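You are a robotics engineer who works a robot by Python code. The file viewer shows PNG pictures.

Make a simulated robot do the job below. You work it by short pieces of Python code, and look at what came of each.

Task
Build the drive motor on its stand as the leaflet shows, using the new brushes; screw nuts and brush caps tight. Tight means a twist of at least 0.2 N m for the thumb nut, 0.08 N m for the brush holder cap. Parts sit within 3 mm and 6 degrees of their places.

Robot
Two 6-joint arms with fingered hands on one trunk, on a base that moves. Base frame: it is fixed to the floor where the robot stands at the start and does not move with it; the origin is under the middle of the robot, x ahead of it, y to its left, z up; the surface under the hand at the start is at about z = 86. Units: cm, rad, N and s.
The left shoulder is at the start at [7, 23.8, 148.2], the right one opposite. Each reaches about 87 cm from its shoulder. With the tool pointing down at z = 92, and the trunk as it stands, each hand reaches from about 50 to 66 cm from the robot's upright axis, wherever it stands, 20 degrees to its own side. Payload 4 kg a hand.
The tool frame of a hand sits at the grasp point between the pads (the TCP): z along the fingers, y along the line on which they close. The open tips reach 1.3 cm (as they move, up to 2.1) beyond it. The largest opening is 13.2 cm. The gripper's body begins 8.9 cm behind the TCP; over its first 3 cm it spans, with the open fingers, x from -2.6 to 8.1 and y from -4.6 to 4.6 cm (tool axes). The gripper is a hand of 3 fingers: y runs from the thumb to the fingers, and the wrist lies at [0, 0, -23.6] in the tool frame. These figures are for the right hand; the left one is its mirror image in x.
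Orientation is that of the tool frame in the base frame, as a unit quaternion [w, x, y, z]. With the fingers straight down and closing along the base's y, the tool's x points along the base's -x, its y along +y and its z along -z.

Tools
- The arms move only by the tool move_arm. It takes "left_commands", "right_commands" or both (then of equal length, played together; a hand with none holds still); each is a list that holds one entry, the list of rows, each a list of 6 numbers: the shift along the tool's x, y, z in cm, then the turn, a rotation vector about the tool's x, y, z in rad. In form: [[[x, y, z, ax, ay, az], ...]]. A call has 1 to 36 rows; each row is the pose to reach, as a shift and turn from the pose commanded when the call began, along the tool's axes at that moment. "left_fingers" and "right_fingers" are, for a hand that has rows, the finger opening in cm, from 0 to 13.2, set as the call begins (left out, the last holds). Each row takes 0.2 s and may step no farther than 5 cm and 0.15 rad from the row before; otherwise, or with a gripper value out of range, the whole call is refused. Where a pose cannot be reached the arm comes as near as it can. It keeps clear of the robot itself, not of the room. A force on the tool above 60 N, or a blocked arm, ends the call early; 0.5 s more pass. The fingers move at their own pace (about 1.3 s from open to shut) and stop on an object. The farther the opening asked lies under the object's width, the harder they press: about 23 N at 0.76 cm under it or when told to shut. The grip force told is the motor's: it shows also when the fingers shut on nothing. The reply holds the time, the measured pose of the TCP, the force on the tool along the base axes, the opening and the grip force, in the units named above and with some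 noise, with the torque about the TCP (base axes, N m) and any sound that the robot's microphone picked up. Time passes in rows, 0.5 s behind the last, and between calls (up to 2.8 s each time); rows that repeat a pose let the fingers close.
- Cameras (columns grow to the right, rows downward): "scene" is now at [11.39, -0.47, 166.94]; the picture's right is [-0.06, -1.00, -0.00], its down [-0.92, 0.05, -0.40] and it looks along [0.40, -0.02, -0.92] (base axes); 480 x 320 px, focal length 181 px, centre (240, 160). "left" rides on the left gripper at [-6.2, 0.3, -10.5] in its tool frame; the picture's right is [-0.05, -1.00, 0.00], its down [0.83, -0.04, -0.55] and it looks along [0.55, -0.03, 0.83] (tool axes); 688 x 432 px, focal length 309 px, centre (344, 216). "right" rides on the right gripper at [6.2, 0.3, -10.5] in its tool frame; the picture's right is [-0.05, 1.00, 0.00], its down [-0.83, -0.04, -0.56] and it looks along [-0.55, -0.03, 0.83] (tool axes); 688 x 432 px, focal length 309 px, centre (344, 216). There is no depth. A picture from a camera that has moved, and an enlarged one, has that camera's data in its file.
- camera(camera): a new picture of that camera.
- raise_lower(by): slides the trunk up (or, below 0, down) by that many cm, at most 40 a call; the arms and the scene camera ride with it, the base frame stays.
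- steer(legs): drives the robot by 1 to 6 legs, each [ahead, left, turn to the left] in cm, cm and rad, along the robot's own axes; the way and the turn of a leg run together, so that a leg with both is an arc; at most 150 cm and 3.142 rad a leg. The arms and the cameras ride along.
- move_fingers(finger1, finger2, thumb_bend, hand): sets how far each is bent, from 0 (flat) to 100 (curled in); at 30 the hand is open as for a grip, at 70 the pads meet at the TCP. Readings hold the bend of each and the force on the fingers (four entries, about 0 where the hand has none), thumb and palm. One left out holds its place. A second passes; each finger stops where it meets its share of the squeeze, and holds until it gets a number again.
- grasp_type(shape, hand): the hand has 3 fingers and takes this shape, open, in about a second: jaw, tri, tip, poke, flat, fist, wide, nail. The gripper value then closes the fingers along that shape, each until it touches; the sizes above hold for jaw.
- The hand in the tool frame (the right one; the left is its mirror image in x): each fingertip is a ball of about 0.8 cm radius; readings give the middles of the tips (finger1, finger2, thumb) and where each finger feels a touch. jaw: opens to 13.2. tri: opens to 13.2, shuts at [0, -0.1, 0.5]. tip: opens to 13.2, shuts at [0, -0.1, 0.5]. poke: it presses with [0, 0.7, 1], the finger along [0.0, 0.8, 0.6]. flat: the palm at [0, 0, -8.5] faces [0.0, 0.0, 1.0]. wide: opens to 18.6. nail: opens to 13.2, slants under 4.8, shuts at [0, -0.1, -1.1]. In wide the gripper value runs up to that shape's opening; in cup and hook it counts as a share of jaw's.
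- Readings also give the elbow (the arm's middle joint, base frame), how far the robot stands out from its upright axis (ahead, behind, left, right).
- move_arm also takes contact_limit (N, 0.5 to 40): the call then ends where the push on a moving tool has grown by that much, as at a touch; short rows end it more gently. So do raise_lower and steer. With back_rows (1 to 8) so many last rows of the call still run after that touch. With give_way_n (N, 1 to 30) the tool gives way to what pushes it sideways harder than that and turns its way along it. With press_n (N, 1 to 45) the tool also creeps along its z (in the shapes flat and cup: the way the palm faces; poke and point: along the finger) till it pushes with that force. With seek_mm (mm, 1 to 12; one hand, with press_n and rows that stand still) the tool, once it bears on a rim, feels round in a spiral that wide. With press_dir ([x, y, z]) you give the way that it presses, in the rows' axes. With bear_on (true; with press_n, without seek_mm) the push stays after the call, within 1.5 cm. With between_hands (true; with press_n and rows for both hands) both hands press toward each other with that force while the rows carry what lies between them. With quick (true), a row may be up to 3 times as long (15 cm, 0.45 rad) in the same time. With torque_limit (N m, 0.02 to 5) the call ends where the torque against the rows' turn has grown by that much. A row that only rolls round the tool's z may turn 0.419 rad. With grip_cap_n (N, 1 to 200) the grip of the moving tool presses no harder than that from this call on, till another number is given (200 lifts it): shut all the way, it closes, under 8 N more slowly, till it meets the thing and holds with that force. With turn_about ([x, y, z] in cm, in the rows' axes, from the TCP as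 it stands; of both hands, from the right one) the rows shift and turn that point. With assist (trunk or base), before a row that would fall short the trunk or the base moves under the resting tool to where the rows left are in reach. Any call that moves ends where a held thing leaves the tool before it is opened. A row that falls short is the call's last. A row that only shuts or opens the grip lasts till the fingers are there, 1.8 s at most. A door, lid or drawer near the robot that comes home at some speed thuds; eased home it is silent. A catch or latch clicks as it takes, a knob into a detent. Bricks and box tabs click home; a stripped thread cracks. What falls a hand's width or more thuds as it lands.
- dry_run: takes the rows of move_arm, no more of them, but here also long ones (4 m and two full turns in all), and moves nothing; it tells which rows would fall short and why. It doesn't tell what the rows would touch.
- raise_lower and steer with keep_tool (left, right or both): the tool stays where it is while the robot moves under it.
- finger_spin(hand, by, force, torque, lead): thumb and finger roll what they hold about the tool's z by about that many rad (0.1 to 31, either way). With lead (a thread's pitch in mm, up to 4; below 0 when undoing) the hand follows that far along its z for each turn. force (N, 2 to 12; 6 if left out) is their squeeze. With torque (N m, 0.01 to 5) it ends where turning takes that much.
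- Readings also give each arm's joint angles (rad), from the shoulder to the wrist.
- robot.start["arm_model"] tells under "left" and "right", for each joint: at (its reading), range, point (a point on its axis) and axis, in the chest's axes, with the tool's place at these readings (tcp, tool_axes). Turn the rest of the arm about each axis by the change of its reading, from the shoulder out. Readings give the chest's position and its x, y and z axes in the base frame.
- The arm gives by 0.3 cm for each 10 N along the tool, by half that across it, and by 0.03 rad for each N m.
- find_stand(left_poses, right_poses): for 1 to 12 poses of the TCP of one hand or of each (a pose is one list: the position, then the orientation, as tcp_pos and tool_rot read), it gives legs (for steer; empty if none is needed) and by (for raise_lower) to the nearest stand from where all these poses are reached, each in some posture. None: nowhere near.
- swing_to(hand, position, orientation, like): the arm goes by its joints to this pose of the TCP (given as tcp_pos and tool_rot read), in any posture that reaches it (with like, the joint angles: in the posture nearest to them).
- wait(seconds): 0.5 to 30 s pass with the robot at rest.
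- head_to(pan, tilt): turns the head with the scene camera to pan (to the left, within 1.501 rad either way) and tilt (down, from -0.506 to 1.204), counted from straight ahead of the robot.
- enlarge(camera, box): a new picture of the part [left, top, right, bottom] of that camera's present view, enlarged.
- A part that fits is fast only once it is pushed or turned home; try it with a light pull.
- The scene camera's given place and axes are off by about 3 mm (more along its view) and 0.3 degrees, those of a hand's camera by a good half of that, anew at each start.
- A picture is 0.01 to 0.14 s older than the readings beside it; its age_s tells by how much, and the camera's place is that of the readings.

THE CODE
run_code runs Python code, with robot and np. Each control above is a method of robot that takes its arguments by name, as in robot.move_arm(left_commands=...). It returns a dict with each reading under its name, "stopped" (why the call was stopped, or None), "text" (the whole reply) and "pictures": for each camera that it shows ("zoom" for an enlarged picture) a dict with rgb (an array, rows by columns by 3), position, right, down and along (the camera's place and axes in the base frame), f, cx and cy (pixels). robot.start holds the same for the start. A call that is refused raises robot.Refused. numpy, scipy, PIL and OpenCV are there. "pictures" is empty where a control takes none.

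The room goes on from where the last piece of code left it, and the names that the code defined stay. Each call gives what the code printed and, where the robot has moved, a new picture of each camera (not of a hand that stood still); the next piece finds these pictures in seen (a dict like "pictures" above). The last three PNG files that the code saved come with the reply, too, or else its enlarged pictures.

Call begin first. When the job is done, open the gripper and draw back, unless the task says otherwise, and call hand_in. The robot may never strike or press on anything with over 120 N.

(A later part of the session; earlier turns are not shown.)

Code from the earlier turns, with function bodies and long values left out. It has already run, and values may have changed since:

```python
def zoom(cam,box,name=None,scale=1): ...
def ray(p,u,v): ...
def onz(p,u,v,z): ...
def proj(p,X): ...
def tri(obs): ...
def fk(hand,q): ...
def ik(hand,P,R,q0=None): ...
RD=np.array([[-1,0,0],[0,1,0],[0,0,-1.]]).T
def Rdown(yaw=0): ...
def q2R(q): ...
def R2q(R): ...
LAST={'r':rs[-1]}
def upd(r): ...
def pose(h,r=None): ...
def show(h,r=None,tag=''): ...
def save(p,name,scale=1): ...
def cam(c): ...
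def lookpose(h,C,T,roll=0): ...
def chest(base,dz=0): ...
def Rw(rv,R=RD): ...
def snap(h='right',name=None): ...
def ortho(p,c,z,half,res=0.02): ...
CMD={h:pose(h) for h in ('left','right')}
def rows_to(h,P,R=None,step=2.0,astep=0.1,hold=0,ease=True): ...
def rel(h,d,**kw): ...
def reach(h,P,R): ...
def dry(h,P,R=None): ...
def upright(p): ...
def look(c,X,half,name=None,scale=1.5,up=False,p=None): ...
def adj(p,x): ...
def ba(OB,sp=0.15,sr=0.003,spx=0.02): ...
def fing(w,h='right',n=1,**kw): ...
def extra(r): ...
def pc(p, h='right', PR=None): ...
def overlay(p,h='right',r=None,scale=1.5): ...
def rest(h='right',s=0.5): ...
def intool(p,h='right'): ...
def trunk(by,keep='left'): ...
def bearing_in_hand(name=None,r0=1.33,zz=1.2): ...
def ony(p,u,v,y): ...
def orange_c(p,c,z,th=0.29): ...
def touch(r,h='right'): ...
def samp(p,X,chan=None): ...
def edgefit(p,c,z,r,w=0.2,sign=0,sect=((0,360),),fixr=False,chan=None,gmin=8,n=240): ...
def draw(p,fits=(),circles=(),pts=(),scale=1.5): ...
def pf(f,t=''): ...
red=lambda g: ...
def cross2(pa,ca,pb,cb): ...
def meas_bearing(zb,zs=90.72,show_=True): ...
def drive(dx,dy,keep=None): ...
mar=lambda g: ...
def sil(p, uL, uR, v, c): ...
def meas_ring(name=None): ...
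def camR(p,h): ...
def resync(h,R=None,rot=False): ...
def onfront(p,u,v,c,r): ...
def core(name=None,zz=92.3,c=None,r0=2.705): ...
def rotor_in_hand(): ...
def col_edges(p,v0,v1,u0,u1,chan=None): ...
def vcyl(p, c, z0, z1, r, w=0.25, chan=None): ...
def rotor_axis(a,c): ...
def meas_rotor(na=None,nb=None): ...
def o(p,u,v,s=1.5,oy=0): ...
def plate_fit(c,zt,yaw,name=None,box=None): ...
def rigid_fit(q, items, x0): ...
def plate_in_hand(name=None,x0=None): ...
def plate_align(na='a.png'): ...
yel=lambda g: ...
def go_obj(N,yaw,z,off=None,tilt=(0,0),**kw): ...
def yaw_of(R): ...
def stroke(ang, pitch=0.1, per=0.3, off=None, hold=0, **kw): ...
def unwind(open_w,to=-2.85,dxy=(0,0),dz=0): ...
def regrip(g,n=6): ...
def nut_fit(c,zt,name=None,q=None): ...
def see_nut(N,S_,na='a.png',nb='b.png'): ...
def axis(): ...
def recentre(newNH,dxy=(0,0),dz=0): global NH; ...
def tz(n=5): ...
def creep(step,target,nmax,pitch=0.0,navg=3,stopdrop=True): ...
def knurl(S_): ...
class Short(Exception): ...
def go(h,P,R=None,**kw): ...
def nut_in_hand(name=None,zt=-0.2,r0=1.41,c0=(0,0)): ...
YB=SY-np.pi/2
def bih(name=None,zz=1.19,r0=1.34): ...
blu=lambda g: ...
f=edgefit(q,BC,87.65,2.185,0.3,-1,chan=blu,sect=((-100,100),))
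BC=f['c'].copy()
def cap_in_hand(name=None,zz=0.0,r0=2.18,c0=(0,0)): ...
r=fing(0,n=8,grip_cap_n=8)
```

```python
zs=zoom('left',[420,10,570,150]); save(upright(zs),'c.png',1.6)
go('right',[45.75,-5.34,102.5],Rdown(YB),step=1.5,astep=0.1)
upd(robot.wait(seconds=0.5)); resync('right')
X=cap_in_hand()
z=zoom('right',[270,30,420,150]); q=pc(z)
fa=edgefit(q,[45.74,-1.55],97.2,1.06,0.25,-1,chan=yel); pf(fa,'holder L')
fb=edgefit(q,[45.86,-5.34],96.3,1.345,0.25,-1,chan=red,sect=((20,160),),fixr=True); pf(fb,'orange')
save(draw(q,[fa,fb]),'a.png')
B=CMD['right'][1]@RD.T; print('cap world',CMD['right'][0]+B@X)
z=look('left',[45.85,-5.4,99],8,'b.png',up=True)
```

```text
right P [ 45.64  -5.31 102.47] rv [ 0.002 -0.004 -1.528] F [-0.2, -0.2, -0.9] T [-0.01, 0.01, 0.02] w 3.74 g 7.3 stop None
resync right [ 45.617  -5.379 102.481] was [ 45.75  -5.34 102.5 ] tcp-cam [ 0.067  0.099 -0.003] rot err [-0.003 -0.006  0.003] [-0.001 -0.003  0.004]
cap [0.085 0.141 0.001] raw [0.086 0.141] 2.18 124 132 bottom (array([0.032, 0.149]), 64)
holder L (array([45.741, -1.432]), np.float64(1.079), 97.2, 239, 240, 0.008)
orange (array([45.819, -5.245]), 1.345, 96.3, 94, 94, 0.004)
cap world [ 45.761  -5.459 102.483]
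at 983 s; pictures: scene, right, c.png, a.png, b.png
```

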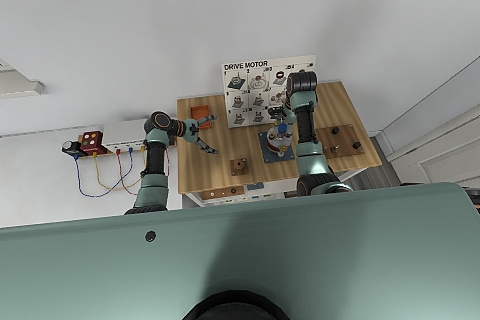

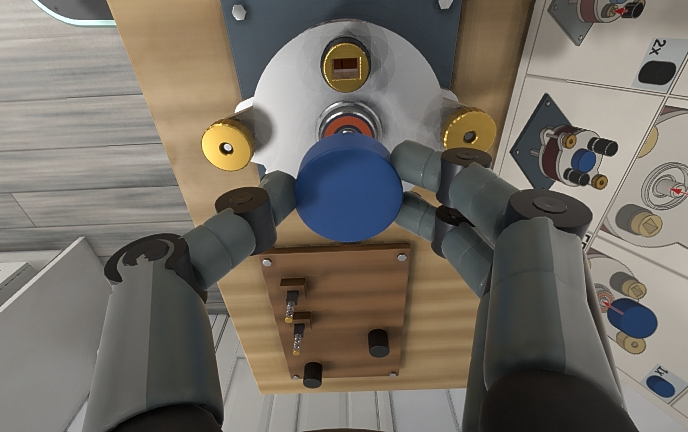

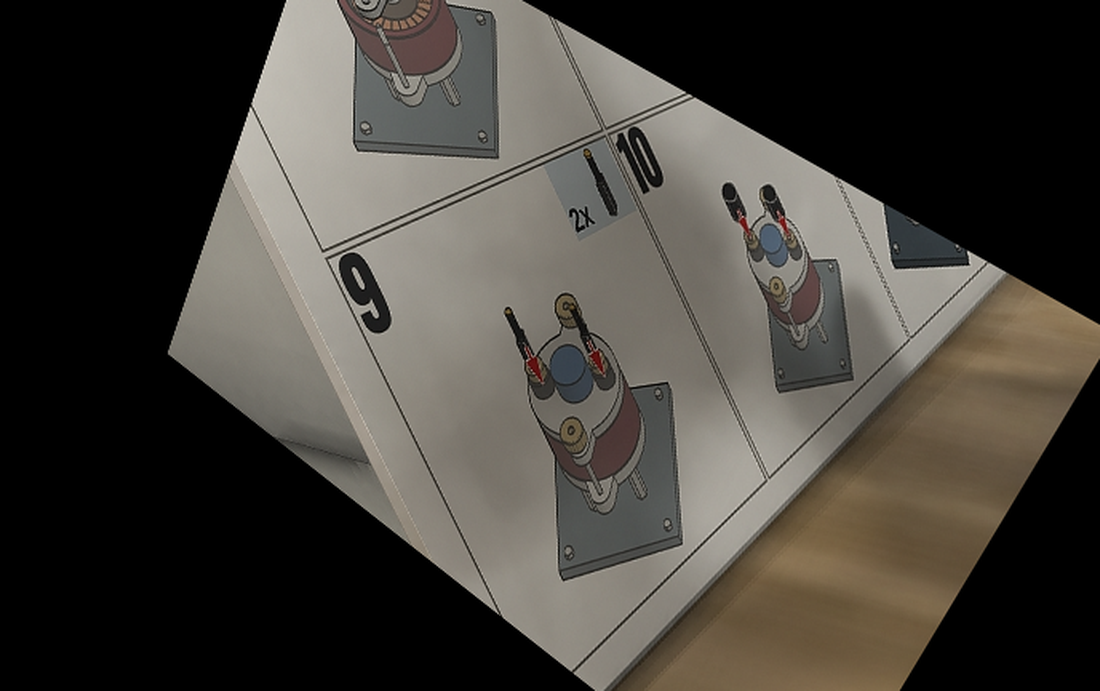

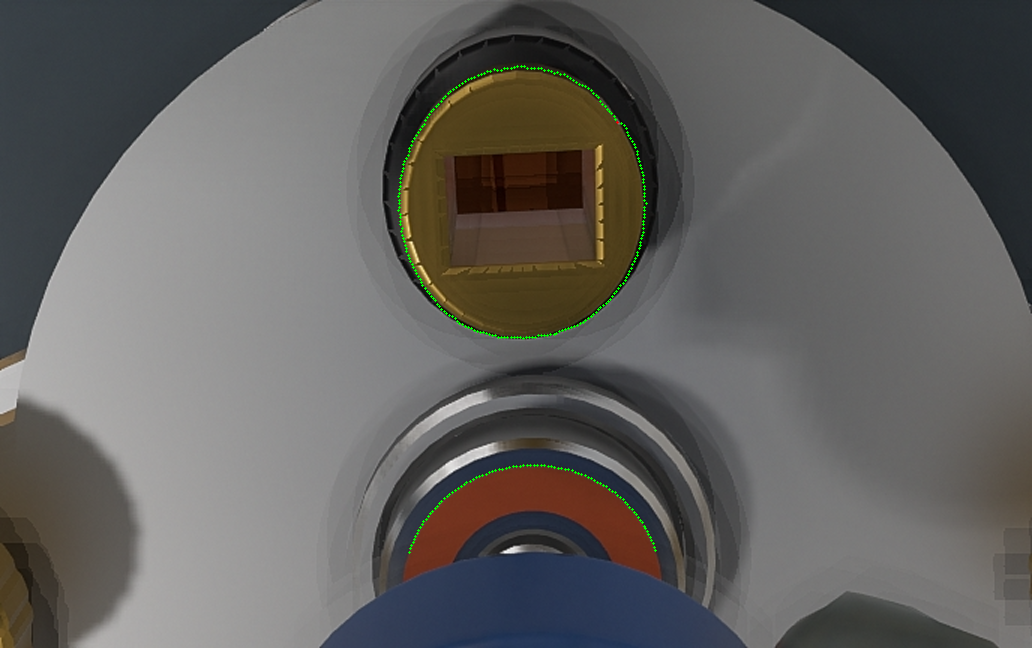

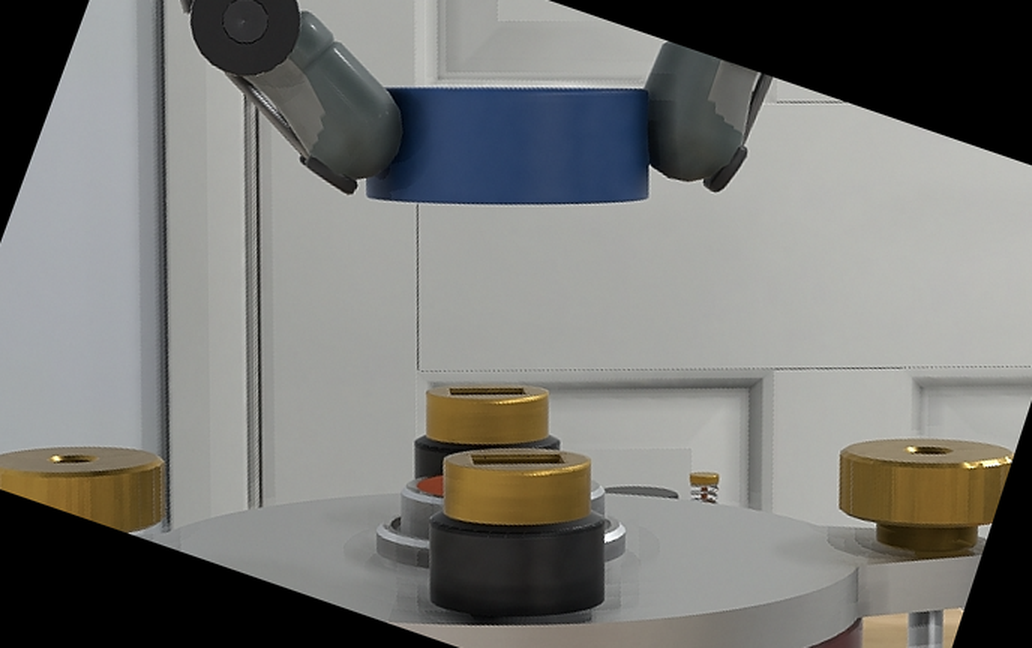

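```python
rel('right',[0.08,0.17,-3.3],step=0.6,contact_limit=3)
upd(robot.wait(seconds=0.5))
def chk_cap(n1='a.png'):
    X=cap_in_hand()
    z=zoom('right',[270,30,420,150]); q=pc(z)
    fa=edgefit(q,[45.74,-1.45],97.2,1.07,0.25,-1,chan=yel); pf(fa,'holder L')
    save(draw(q,[fa]),n1)
    B=CMD['right'][1]@RD.T; W=CMD['right'][0]+B@X; print('cap world',W,'target',fa['c']+3.81*np.array([np.sin(0.027),-1]))
    return W
W=chk_cap()
z=look('left',[45.85,-5.4,97.5],7,'b.png',up=True)
```

```text
right P [45.86 -5.31 99.19] rv [ 0.002 -0.004 -1.528] F [0.1, -0.5, -0.2] T [-0.02, -0.01, 0.01] w 3.74 g 8.2 stop None
cap [ 0.103  0.142 -0.022] raw [0.091 0.142] 2.176 124 132 bottom (array([0.047, 0.152]), 67)
holder L (array([45.673, -1.431]), np.float64(1.068), 97.2, 217, 240, 0.011)
cap world [45.843 -5.307 99.16 ] target [45.776 -5.241]
at 985 s; pictures: scene, right, a.png, b.png
```

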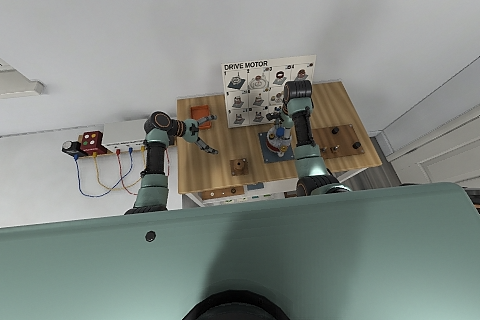

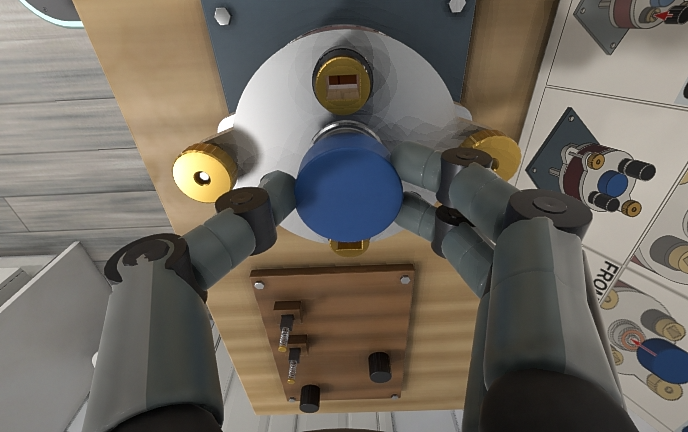

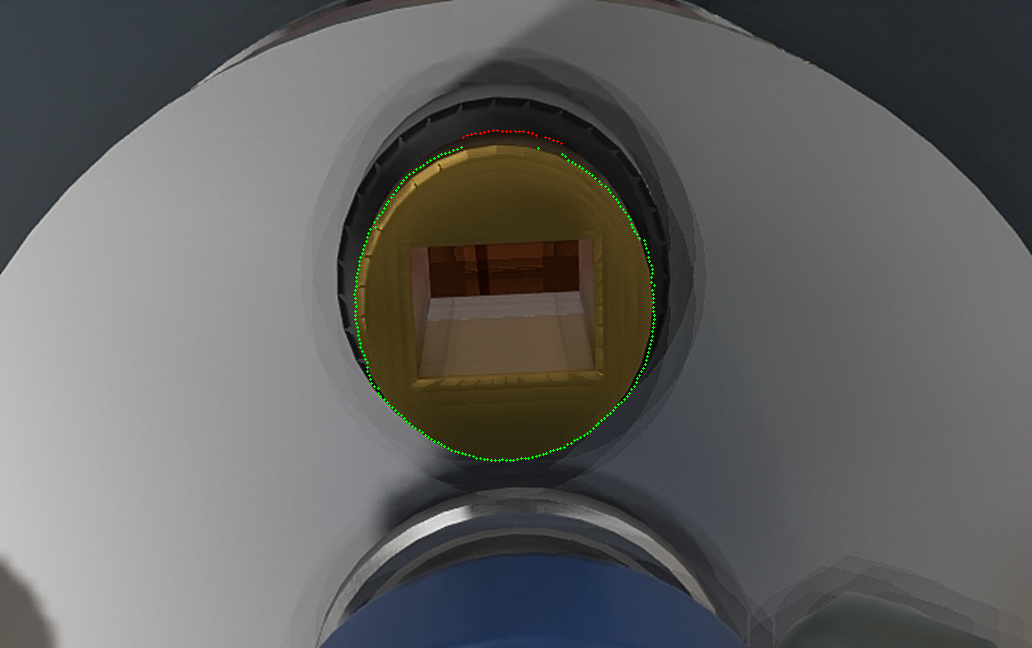

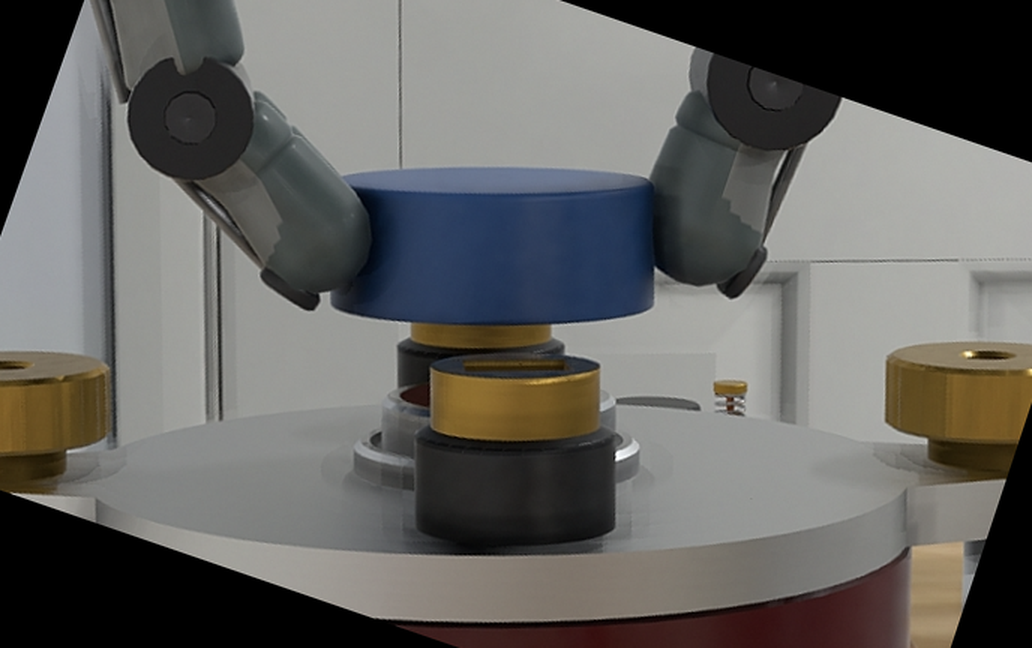

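```python
rel('right',[-0.05,0.03,-1.6],step=0.2,contact_limit=2)
upd(robot.wait(seconds=0.5))
W=chk_cap()
z=look('left',[45.85,-5.4,96.5],5,'b.png',up=True)
```

```text
right P [45.88 -5.07 97.7 ] rv [ 0.002 -0.004 -1.528] F [-0.2, -0.4, 0.1] T [-0.01, -0.01, 0.02] w 3.74 g 7.9 stop None
cap [ 0.104  0.142 -0.022] raw [0.091 0.142] 2.175 124 130 bottom (array([-0.084,  0.294]), 20)
holder L (array([45.669, -1.465]), np.float64(1.072), 97.2, 226, 239, 0.011)
cap world [45.793 -5.278 97.559] target [45.772 -5.275]
at 989 s; pictures: scene, right, a.png, b.png
```

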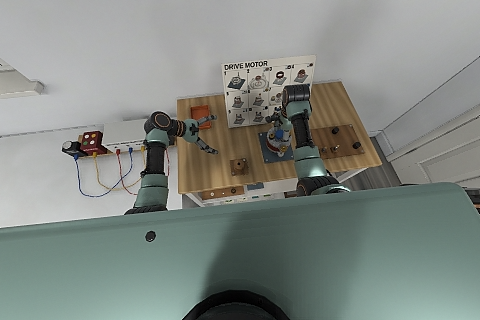

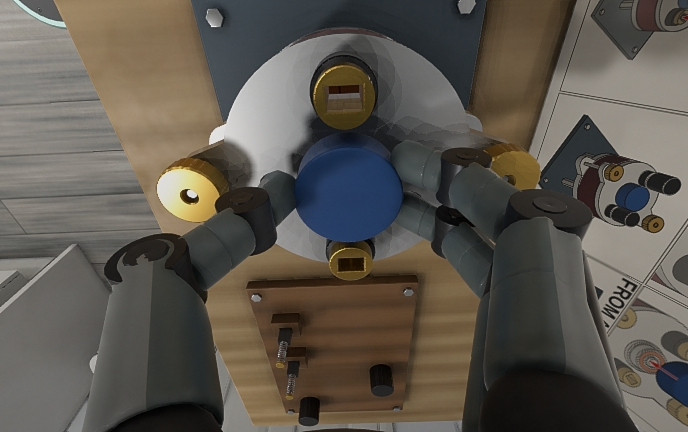

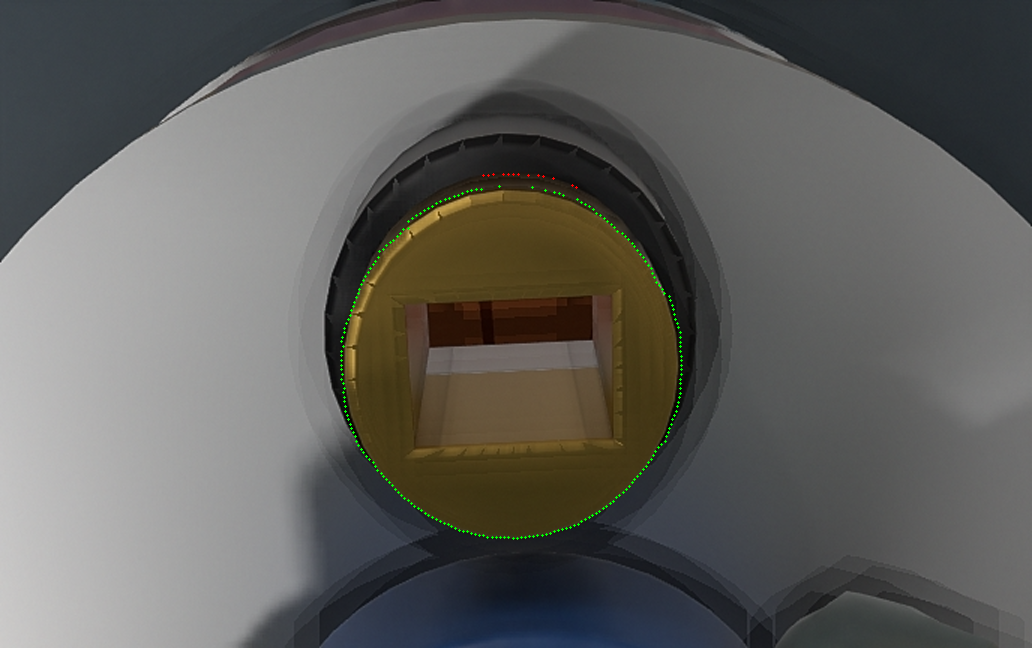

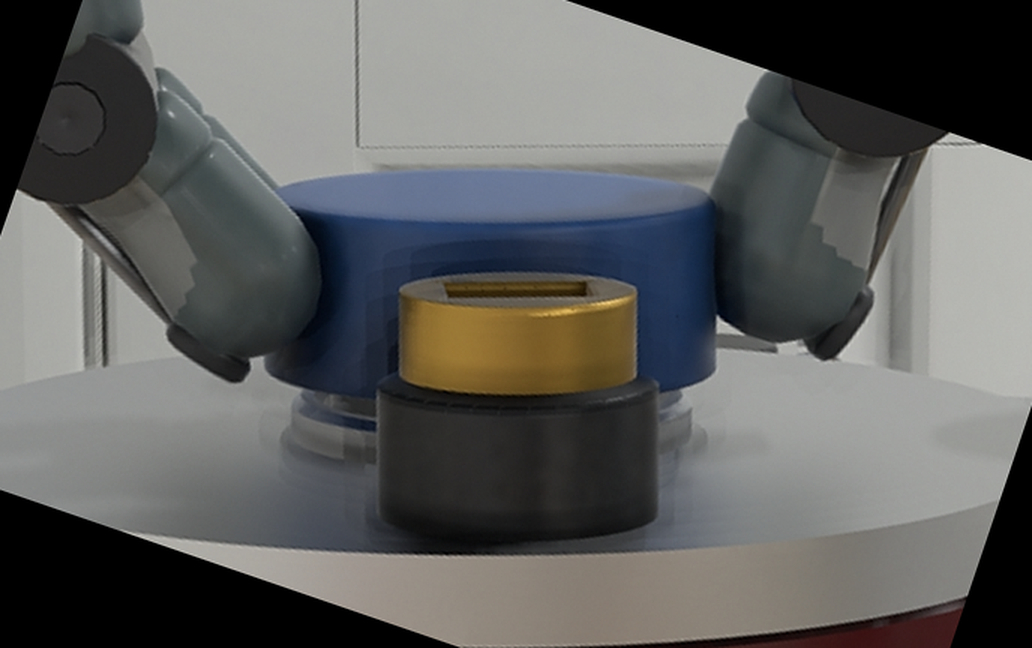

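```python
r=rel('right',[0,0,-1.0],step=0.1,contact_limit=3)
print(extra(r))
upd(robot.wait(seconds=0.5)); print(LAST['r']['right_mean force'],CMD['right'][0])
X=cap_in_hand()
z=look('left',[45.85,-5.4,96.5],5,'b.png',up=True)
```

```text
right P [45.73 -5.24 96.87] rv [ 0.002 -0.004 -1.528] F [-0.4, -0.7, 1.2] T [-0.01, 0.03, -0.02] w 3.68 g 8.2 stop stopped in row 12 (right hand): the force on the tool changed by as much as was asked; the commanded pose now lies on the row's line, as far along as the tool got
["stopped in row 12 (right hand): the force on the tool changed by as much as was asked; the commanded pose now lies on the row's line, as far along as the tool got"]
[0.02, -0.52, 0.83] [45.647 -5.179 96.87 ]
cap [ 0.117  0.124 -0.01 ] raw [0.112 0.125] 2.178 125 132 bottom (array([0.136, 0.035]), 13)
at 992 s; pictures: scene, right, b.png
```

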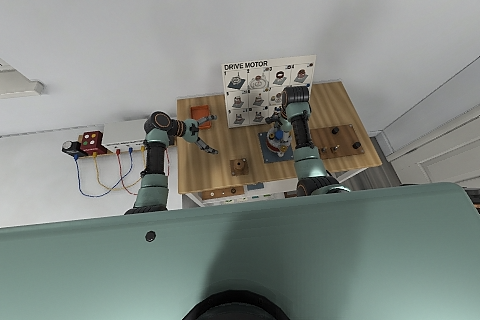

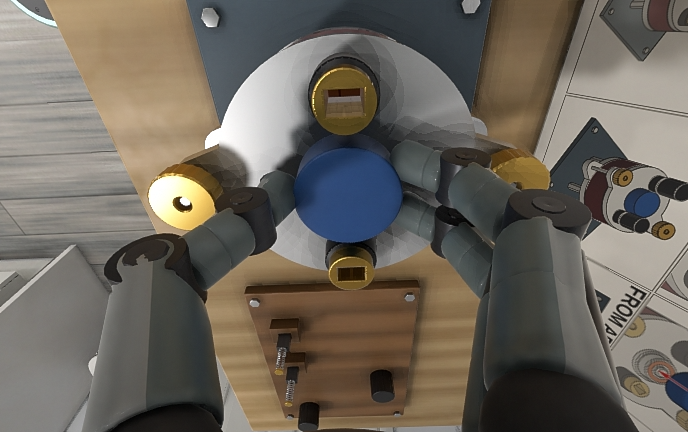

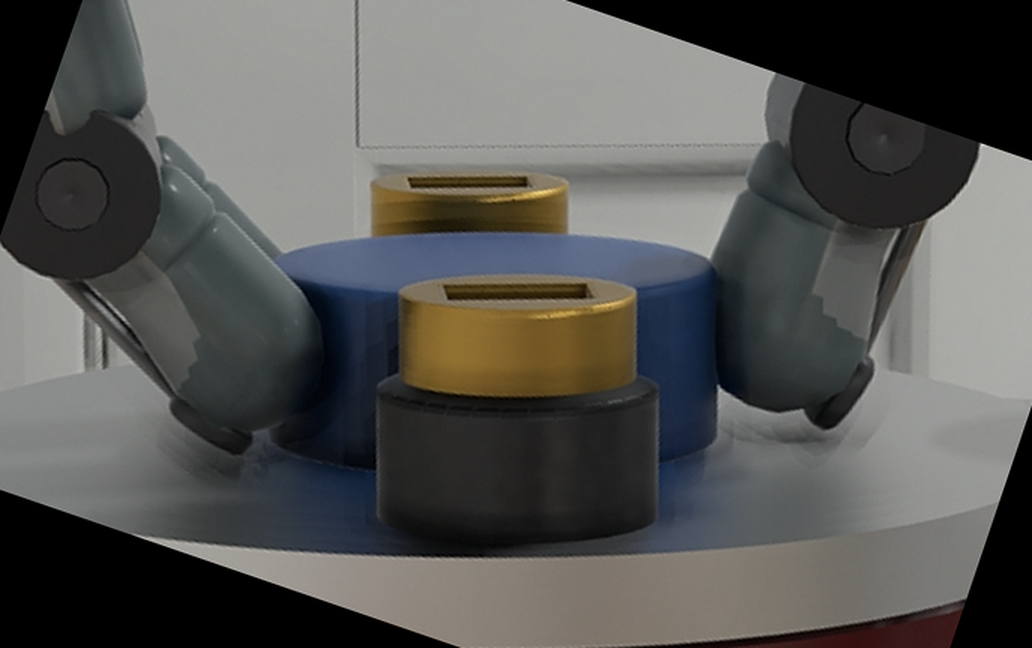

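```python
fing(4.4,n=4)
rel('right',[0,0,2.3],step=0.5)
fing(1.2,n=4)
r=rel('right',[0.1,-0.05,-1.3],step=0.15,contact_limit=3)
zc0=look('left',[45.85,-5.4,96.5],5,'a.png',up=True)
r=upd(robot.move_arm(right_commands=[[[0]*6]*10],press_n=15)); show('right'); print(extra(r),touch(r))
z=look('left',[45.85,-5.4,96.5],5,'b.png',up=True)
resync('right')
rel('right',[0,0,4],step=0.7)
fing(5.0,n=3)
resync('right')
z=look('left',[45.85,-5.4,96.5],5,'c.png',up=True)
```

```text
w 4.4 -> 4.4 g 0.1 tips [[1.22, 3.02, 0.45], [-1.16, 3.02, 0.51], [0.03, -3.07, 0.41]] ff [0.0, 0.1, 0.0, 0.1, 0.0, 0.0] F [-0.09, -0.03, 0.49] None ['heard: snap']
 right P [45.8  -5.08 99.24] rv [ 0.002 -0.007 -1.528] F [1.0, 0.1, 0.0] T [0.02, 0.04, -0.03] w 4.4 g 0.1 stop None
  w 1.2 -> 1.34 g 0.0 tips [[1.14, 1.47, 0.51], [-1.11, 1.34, 0.44], [-0.01, -1.52, 0.35]] ff [0.0, 0.0, 0.1, 0.0, 0.1, 0.0] F [0.07, 0.08, 0.14] None []
 right P [45.86 -5.17 98.52] rv [ 0.002 -0.004 -1.528] F [-0.6, -0.9, 0.5] T [0.02, -0.02, -0.02] w 1.36 g 0.0 stop stopped in row 10 (right hand): the force on the tool changed by as much as was asked; the commanded pose now lies on the row's line, as far along as the tool got
 right P [45.88 -5.15 98.55] rv [ 0.    -0.007 -1.528] F [-2.33, -1.22, 14.6] T [-0.02, 0.24, 0.02] w 1.0 g 0.2 stop None
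[] [[1.22, 1.16, 1.51], None, [0.13, -1.67, 1.48]]
resync right [45.9   -5.228 98.521] was [45.698 -5.205 98.509] tcp-cam [-0.041  0.155  0.017] rot err [-0.004 -0.004  0.003] [-0.003 -0.004  0.005]
 right P [ 45.74  -5.15 101.71] rv [ 0.002 -0.007 -1.528] F [1.1, 0.6, -0.5] T [-0.01, -0.02, 0.02] w 1.13 g 0.2 stop None
  w 5.0 -> 4.92 g 0.0 tips [[1.22, 3.26, 0.52], [-1.24, 3.28, 0.65], [0.04, -3.36, 0.39]] ff [0.1, 0.1, 0.0, 0.1, 0.0, 0.0] F [0.02, -0.18, 0.05] None []
resync right [ 45.721  -5.149 101.821] was [ 45.9    -5.228 102.521] tcp-cam [ 0.037  0.018 -0.242] rot err [-0.003 -0.006  0.003] [-0.001 -0.005  0.004]
at 1007 s; pictures: scene, right, a.png, b.png, c.png
```

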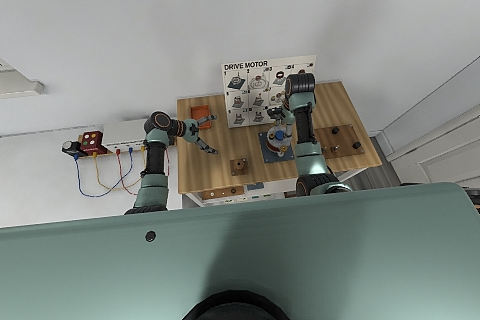

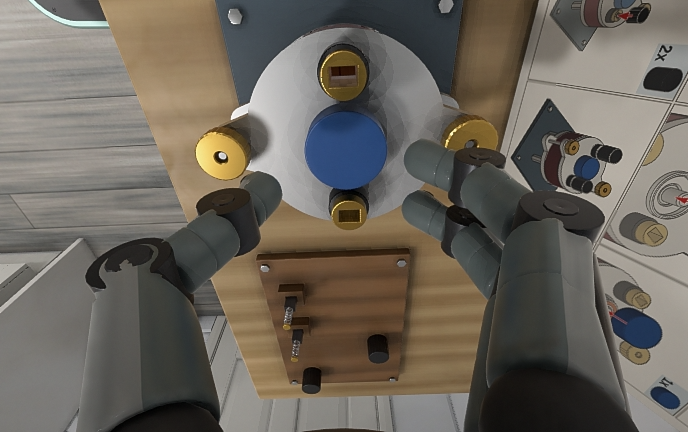

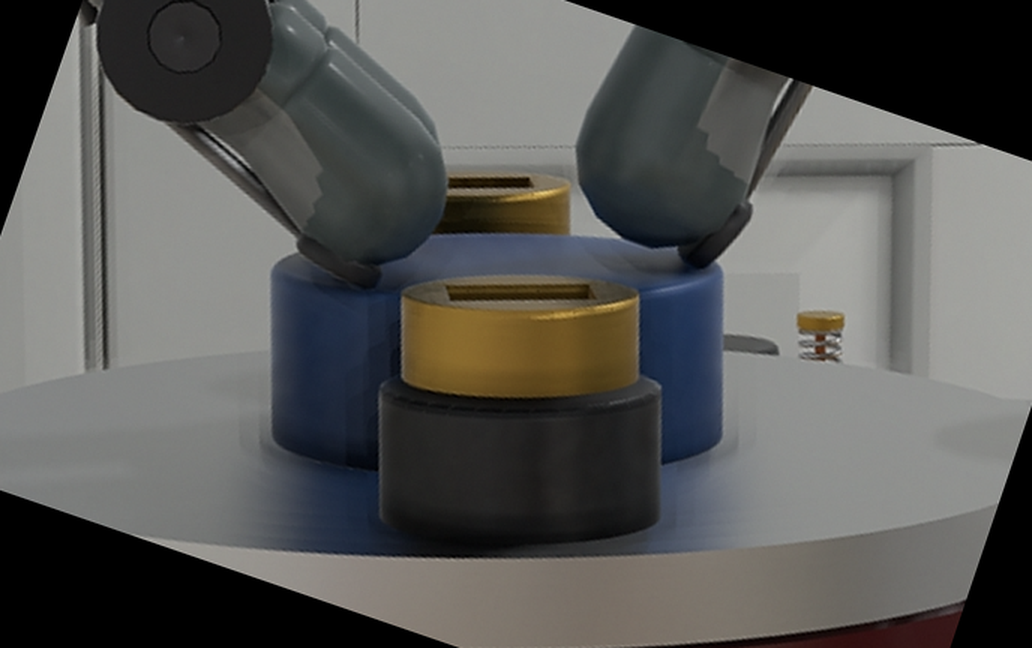

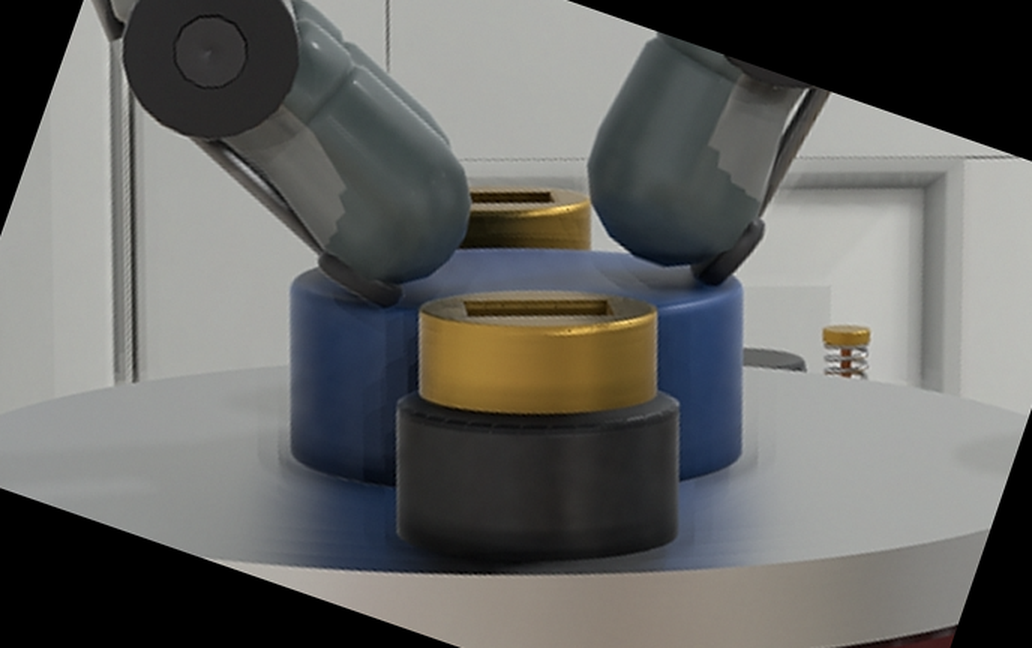

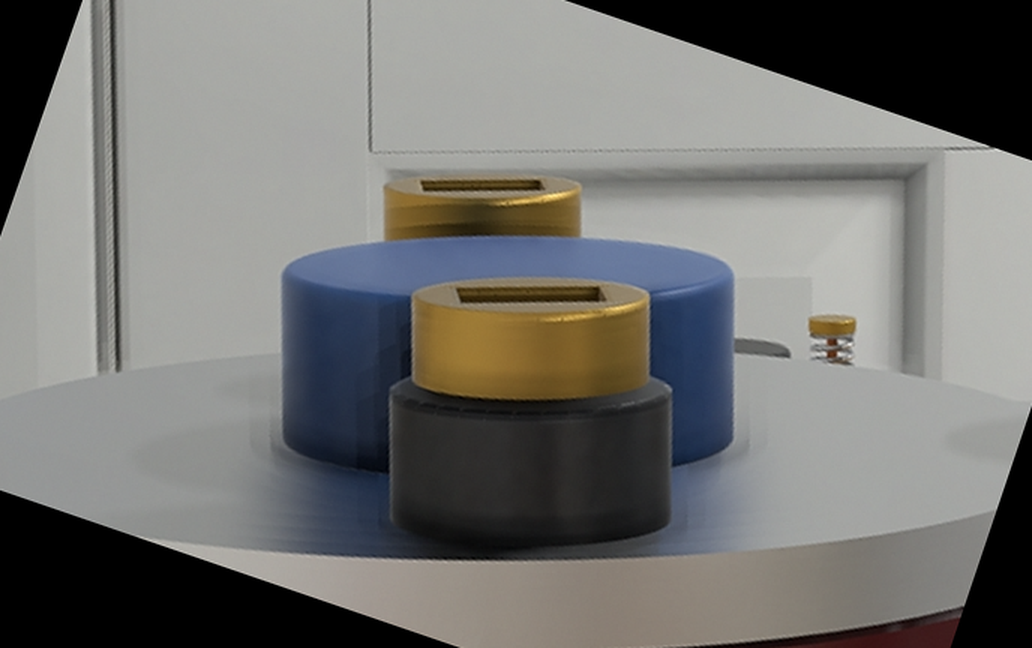

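```python
fing(9,n=2)
go('right',[41,-13,102],Rdown(YB),step=2)
go('right',[41,-22,98],Rdown(YB),step=2)
upd(robot.wait(seconds=0.5)); resync('right')
v1=pc(look('right',[41,-30,89.5],6.5,'a.png'))
v1a=pc(look('right',[41,-27.5,89.5],3.5,'b.png'))
v1b=pc(look('right',[41,-33.5,89.5],3.5,'c.png'))
```

```text
w 9 -> 8.77 g 0.1 tips [[1.2, 5.12, 0.64], [-1.19, 5.22, 0.6], [-0.06, -5.44, 0.43]] ff [0.0, 0.0, 0.0, 0.0, 0.0, 0.1] F [0.06, -0.07, 0.13] None []
 right P [ 41.2  -13.05 101.98] rv [ 0.002 -0.007 -1.528] F [0.2, -0.3, -0.6] T [-0.03, 0.01, 0.01] w 8.77 g 0.1 stop None
 right P [ 41.21 -22.08  98.04] rv [ 0.002 -0.002 -1.528] F [0.6, -0.4, -0.5] T [0.0, 0.03, 0.01] w 8.77 g 0.2 stop None
resync right [ 41.128 -22.081  98.055] was [ 41. -22.  98.] tcp-cam [ 0.184  0.023 -0.009] rot err [-0.003 -0.006  0.003] [-0.    -0.004  0.004]
at 1013 s; pictures: scene, right, a.png, b.png, c.png
```

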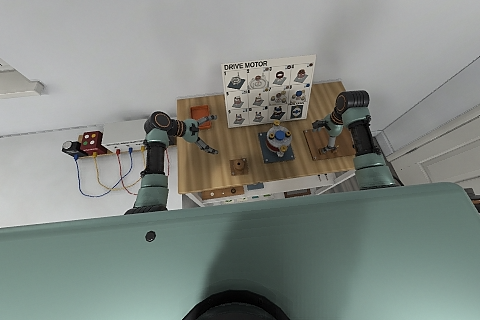

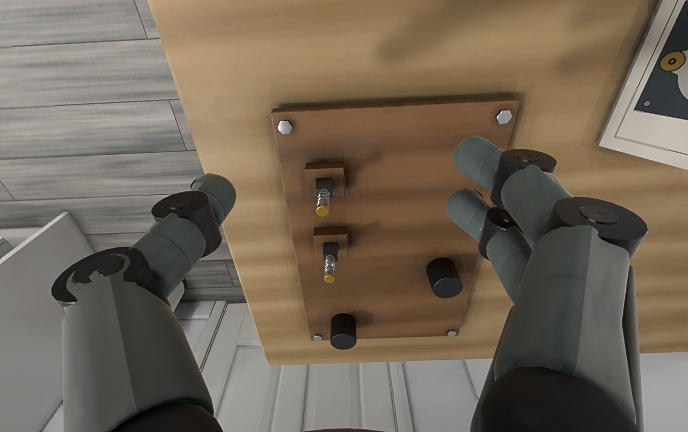

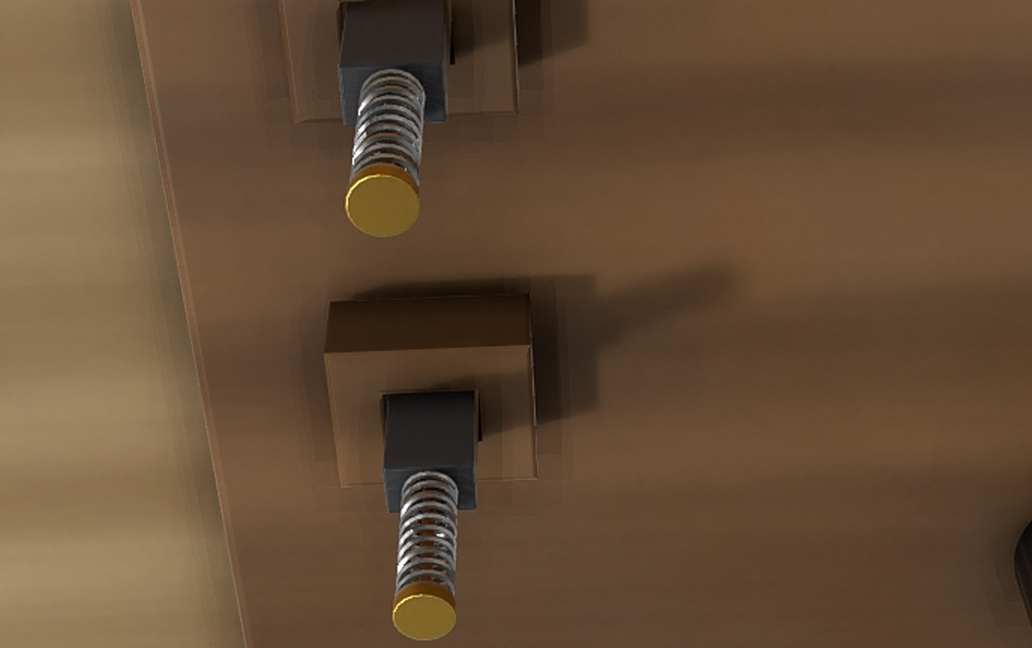

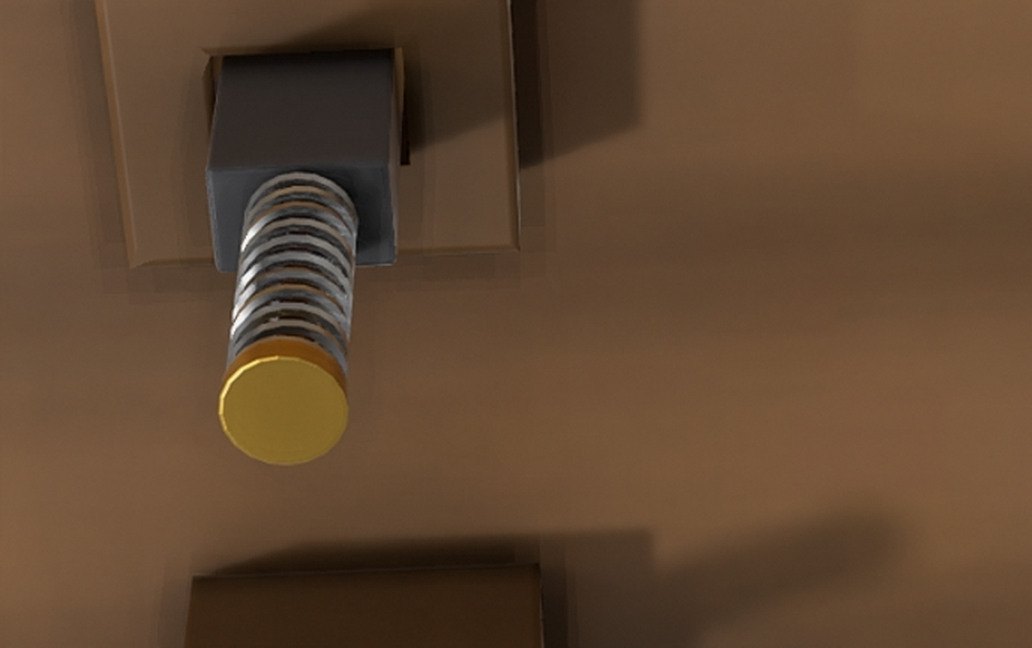

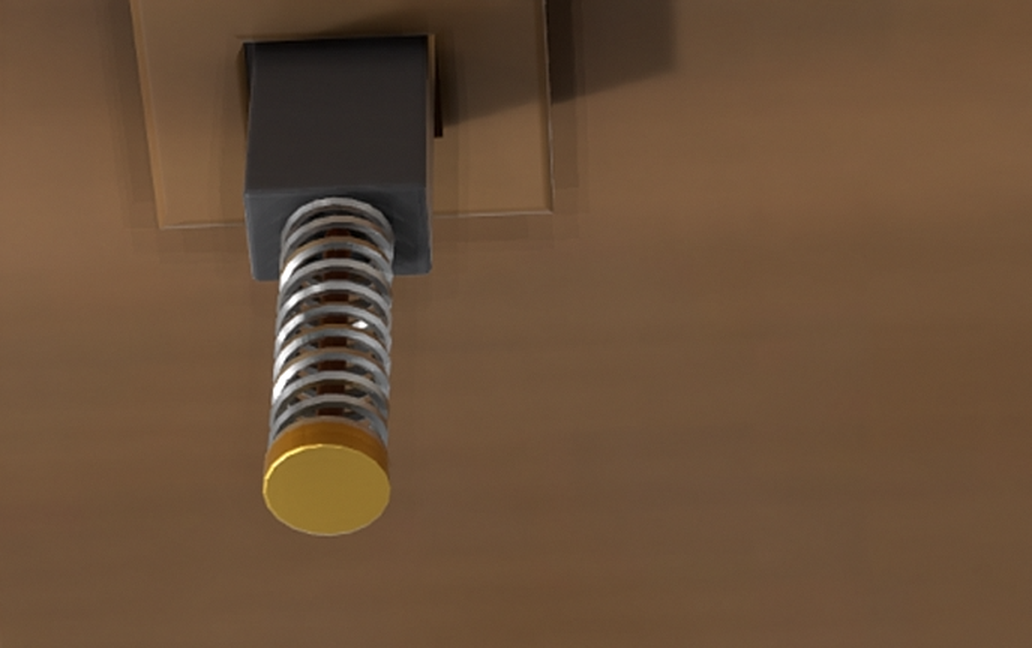

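```python
print(dry('right',[37,-30.5,96.5],Rdown(0)))
go('right',[37,-30.5,96.5],Rdown(0),step=2)
upd(robot.wait(seconds=0.5)); resync('right')
v2a=pc(look('right',[41,-27.5,89.6],3.5,'b.png'))
v2b=pc(look('right',[41,-33.5,89.6],3.5,'c.png'))
```

```text
True
 right P [ 36.96 -30.54  96.47] rv [ 0.004 -0.012  0.002] F [0.1, 0.5, -0.5] T [0.0, 0.03, -0.03] w 8.77 g 0.0 stop None
resync right [ 36.96  -30.521  96.47 ] was [ 37.  -30.5  96.5] tcp-cam [-0.021 -0.058  0.   ] rot err [ 0.004 -0.01   0.002] [-0.    -0.009  0.001]
at 1018 s; pictures: scene, right, b.png, c.png
```

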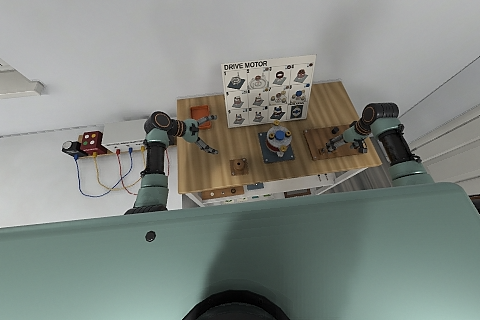

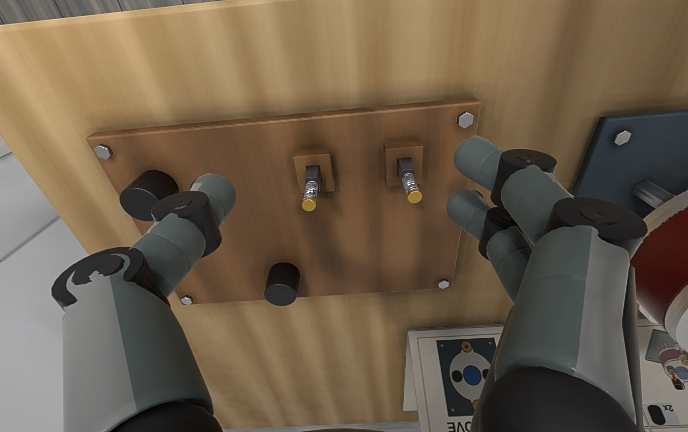

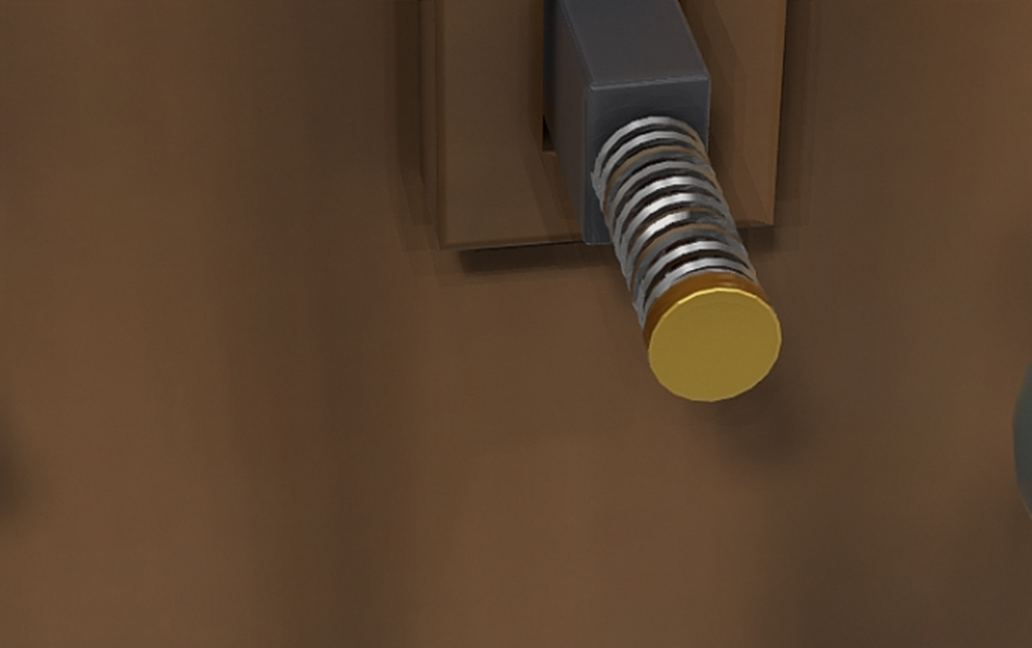

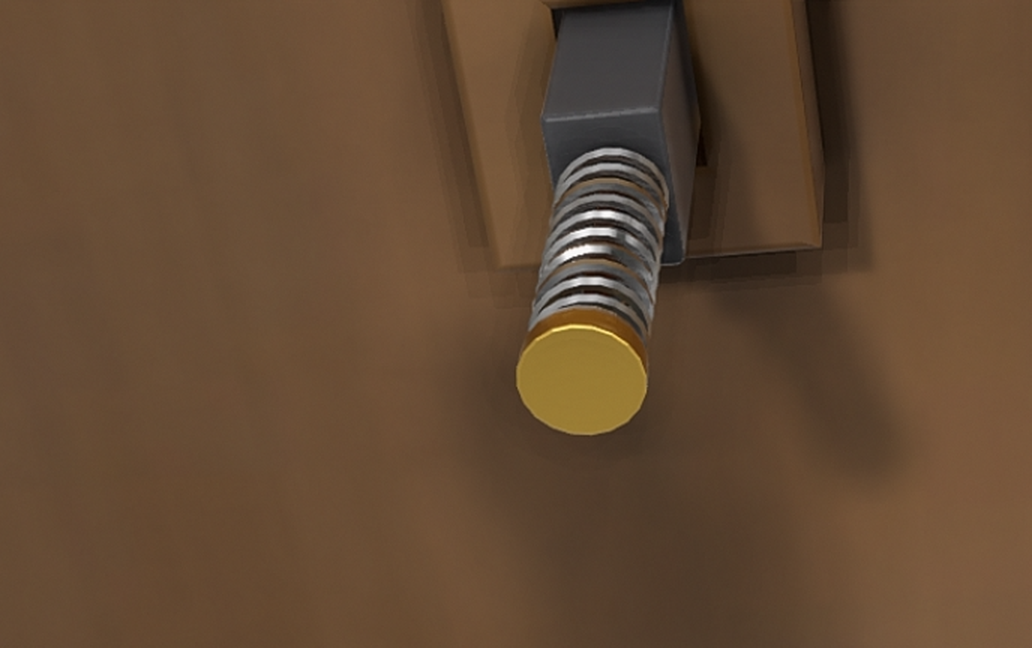

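```python
def T2(pa,a,pb,b): 
    X,e=tri([(pa,a[0]/1.5,a[1]/1.5),(pb,b[0]/1.5,b[1]/1.5)]); return np.round(X,2),np.round(e,2)
for n,a,b in [('-x+y',(207,169),(709,77)),('-x-y',(217,271),(590,85)),('+x-y',(396,263),(585,243)),('disc',(283,410),(715,345)),('wood',(519,247),(442,247))]:
    print('A',n,*T2(v1a,a,v2a,b))
for n,a,b in [('-x+y',(246,192),(660,108)),('-x-y',(253,280),(543,119)),('+x+y',(428,184),(685,262)),('disc',(326,490),(582,379)),('wood',(552,211),(500,266))]:
    print('B',n,*T2(v1b,a,v2b,b))
for nm,p,pts in [('A',v1a,[(207,169),(392,162),(396,263),(217,271)]),('B',v1b,[(246,192),(428,184),(431,273),(253,280)])]:
    P=np.array([onz(p,u/1.5,v/1.5,89.4) for u,v in pts]); print(nm,P.mean(0),np.linalg.norm(P-np.roll(P,-1,0),axis=1),np.arctan2(*(P[1]-P[0]+P[2]-P[3])[1::-1]))
```

```text
A -x+y [ 39.08 -26.29  89.66] [0.05 0.05]
A -x-y [ 39.09 -27.06  89.68] [0.04 0.04]
A +x-y [ 40.29 -27.03  89.63] [0.03 0.03]
A disc [ 39.69 -26.66  92.03] [0.04 0.04]
A wood [ 41.11 -27.8   88.1 ] [0.03 0.03]
B -x+y [ 39.29 -32.34  89.68] [0.04 0.04]
B -x-y [ 39.31 -33.1   89.71] [0.05 0.05]
B +x+y [ 40.49 -32.3   89.65] [0.03 0.03]
B disc [ 39.9  -32.7   92.05] [0.04 0.04]
B wood [ 41.31 -33.86  88.14] [0.01 0.01]
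A [ 39.637 -26.772  89.4  ] [1.241 0.782 1.226 0.792] 0.03465698841688787
B [ 39.851 -32.914  89.4  ] [1.226 0.797 1.219 0.79 ] 0.04239604145674211
at 1018 s; pictures: none, as the robot has not moved
```

```python
BA=np.array([39.69,-26.67]); BB=np.array([39.90,-32.72]); YA=0.035
fing(2.6,n=4)
print(dry('right',[BA[0],BA[1],89.7],Rdown(YA)))
go('right',[BA[0],BA[1],96],Rdown(YA),step=1.5)
go('right',[BA[0],BA[1],94],step=0.7)
upd(robot.wait(seconds=0.5)); resync('right')
z=zoom('right',[284,110,404,230],'a.png',1.5); q=intool(z)
zz=92.03-CMD['right'][0][2]
f=edgefit(q,[0,0],zz,0.375,0.25,-1,chan=yel,sect=((-110,110),)); pf(f,'disc')
save(draw(q,[f]),'a.png')
```

```text
w 2.6 -> 2.5 g 0.1 tips [[1.21, 2.12, 0.56], [-1.11, 2.18, 0.6], [0.01, -2.23, 0.38]] ff [0.0, 0.1, 0.1, 0.1, 0.0, 0.0] F [0.04, -0.13, -0.07] None []
True
 right P [ 39.76 -26.61  95.98] rv [-0.002 -0.008  0.032] F [0.2, 0.1, -0.3] T [0.04, -0.01, 0.01] w 2.5 g 0.1 stop None
 right P [ 39.66 -26.73  93.87] rv [ 0.    -0.008  0.032] F [-0.6, -0.3, -0.3] T [-0.01, 0.0, 0.0] w 2.5 g 0.1 stop None
resync right [ 39.695 -26.672  93.862] was [ 39.69 -26.67  94.  ] tcp-cam [ 0.01  -0.057 -0.024] rot err [ 0.    -0.008 -0.003] [-0.002 -0.006 -0.003]
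disc (array([ 0.009, -0.026]), np.float64(0.403), np.float64(-1.8320725680729026), 126, 147, 0.011)
at 1024 s; pictures: scene, right, a.png
```

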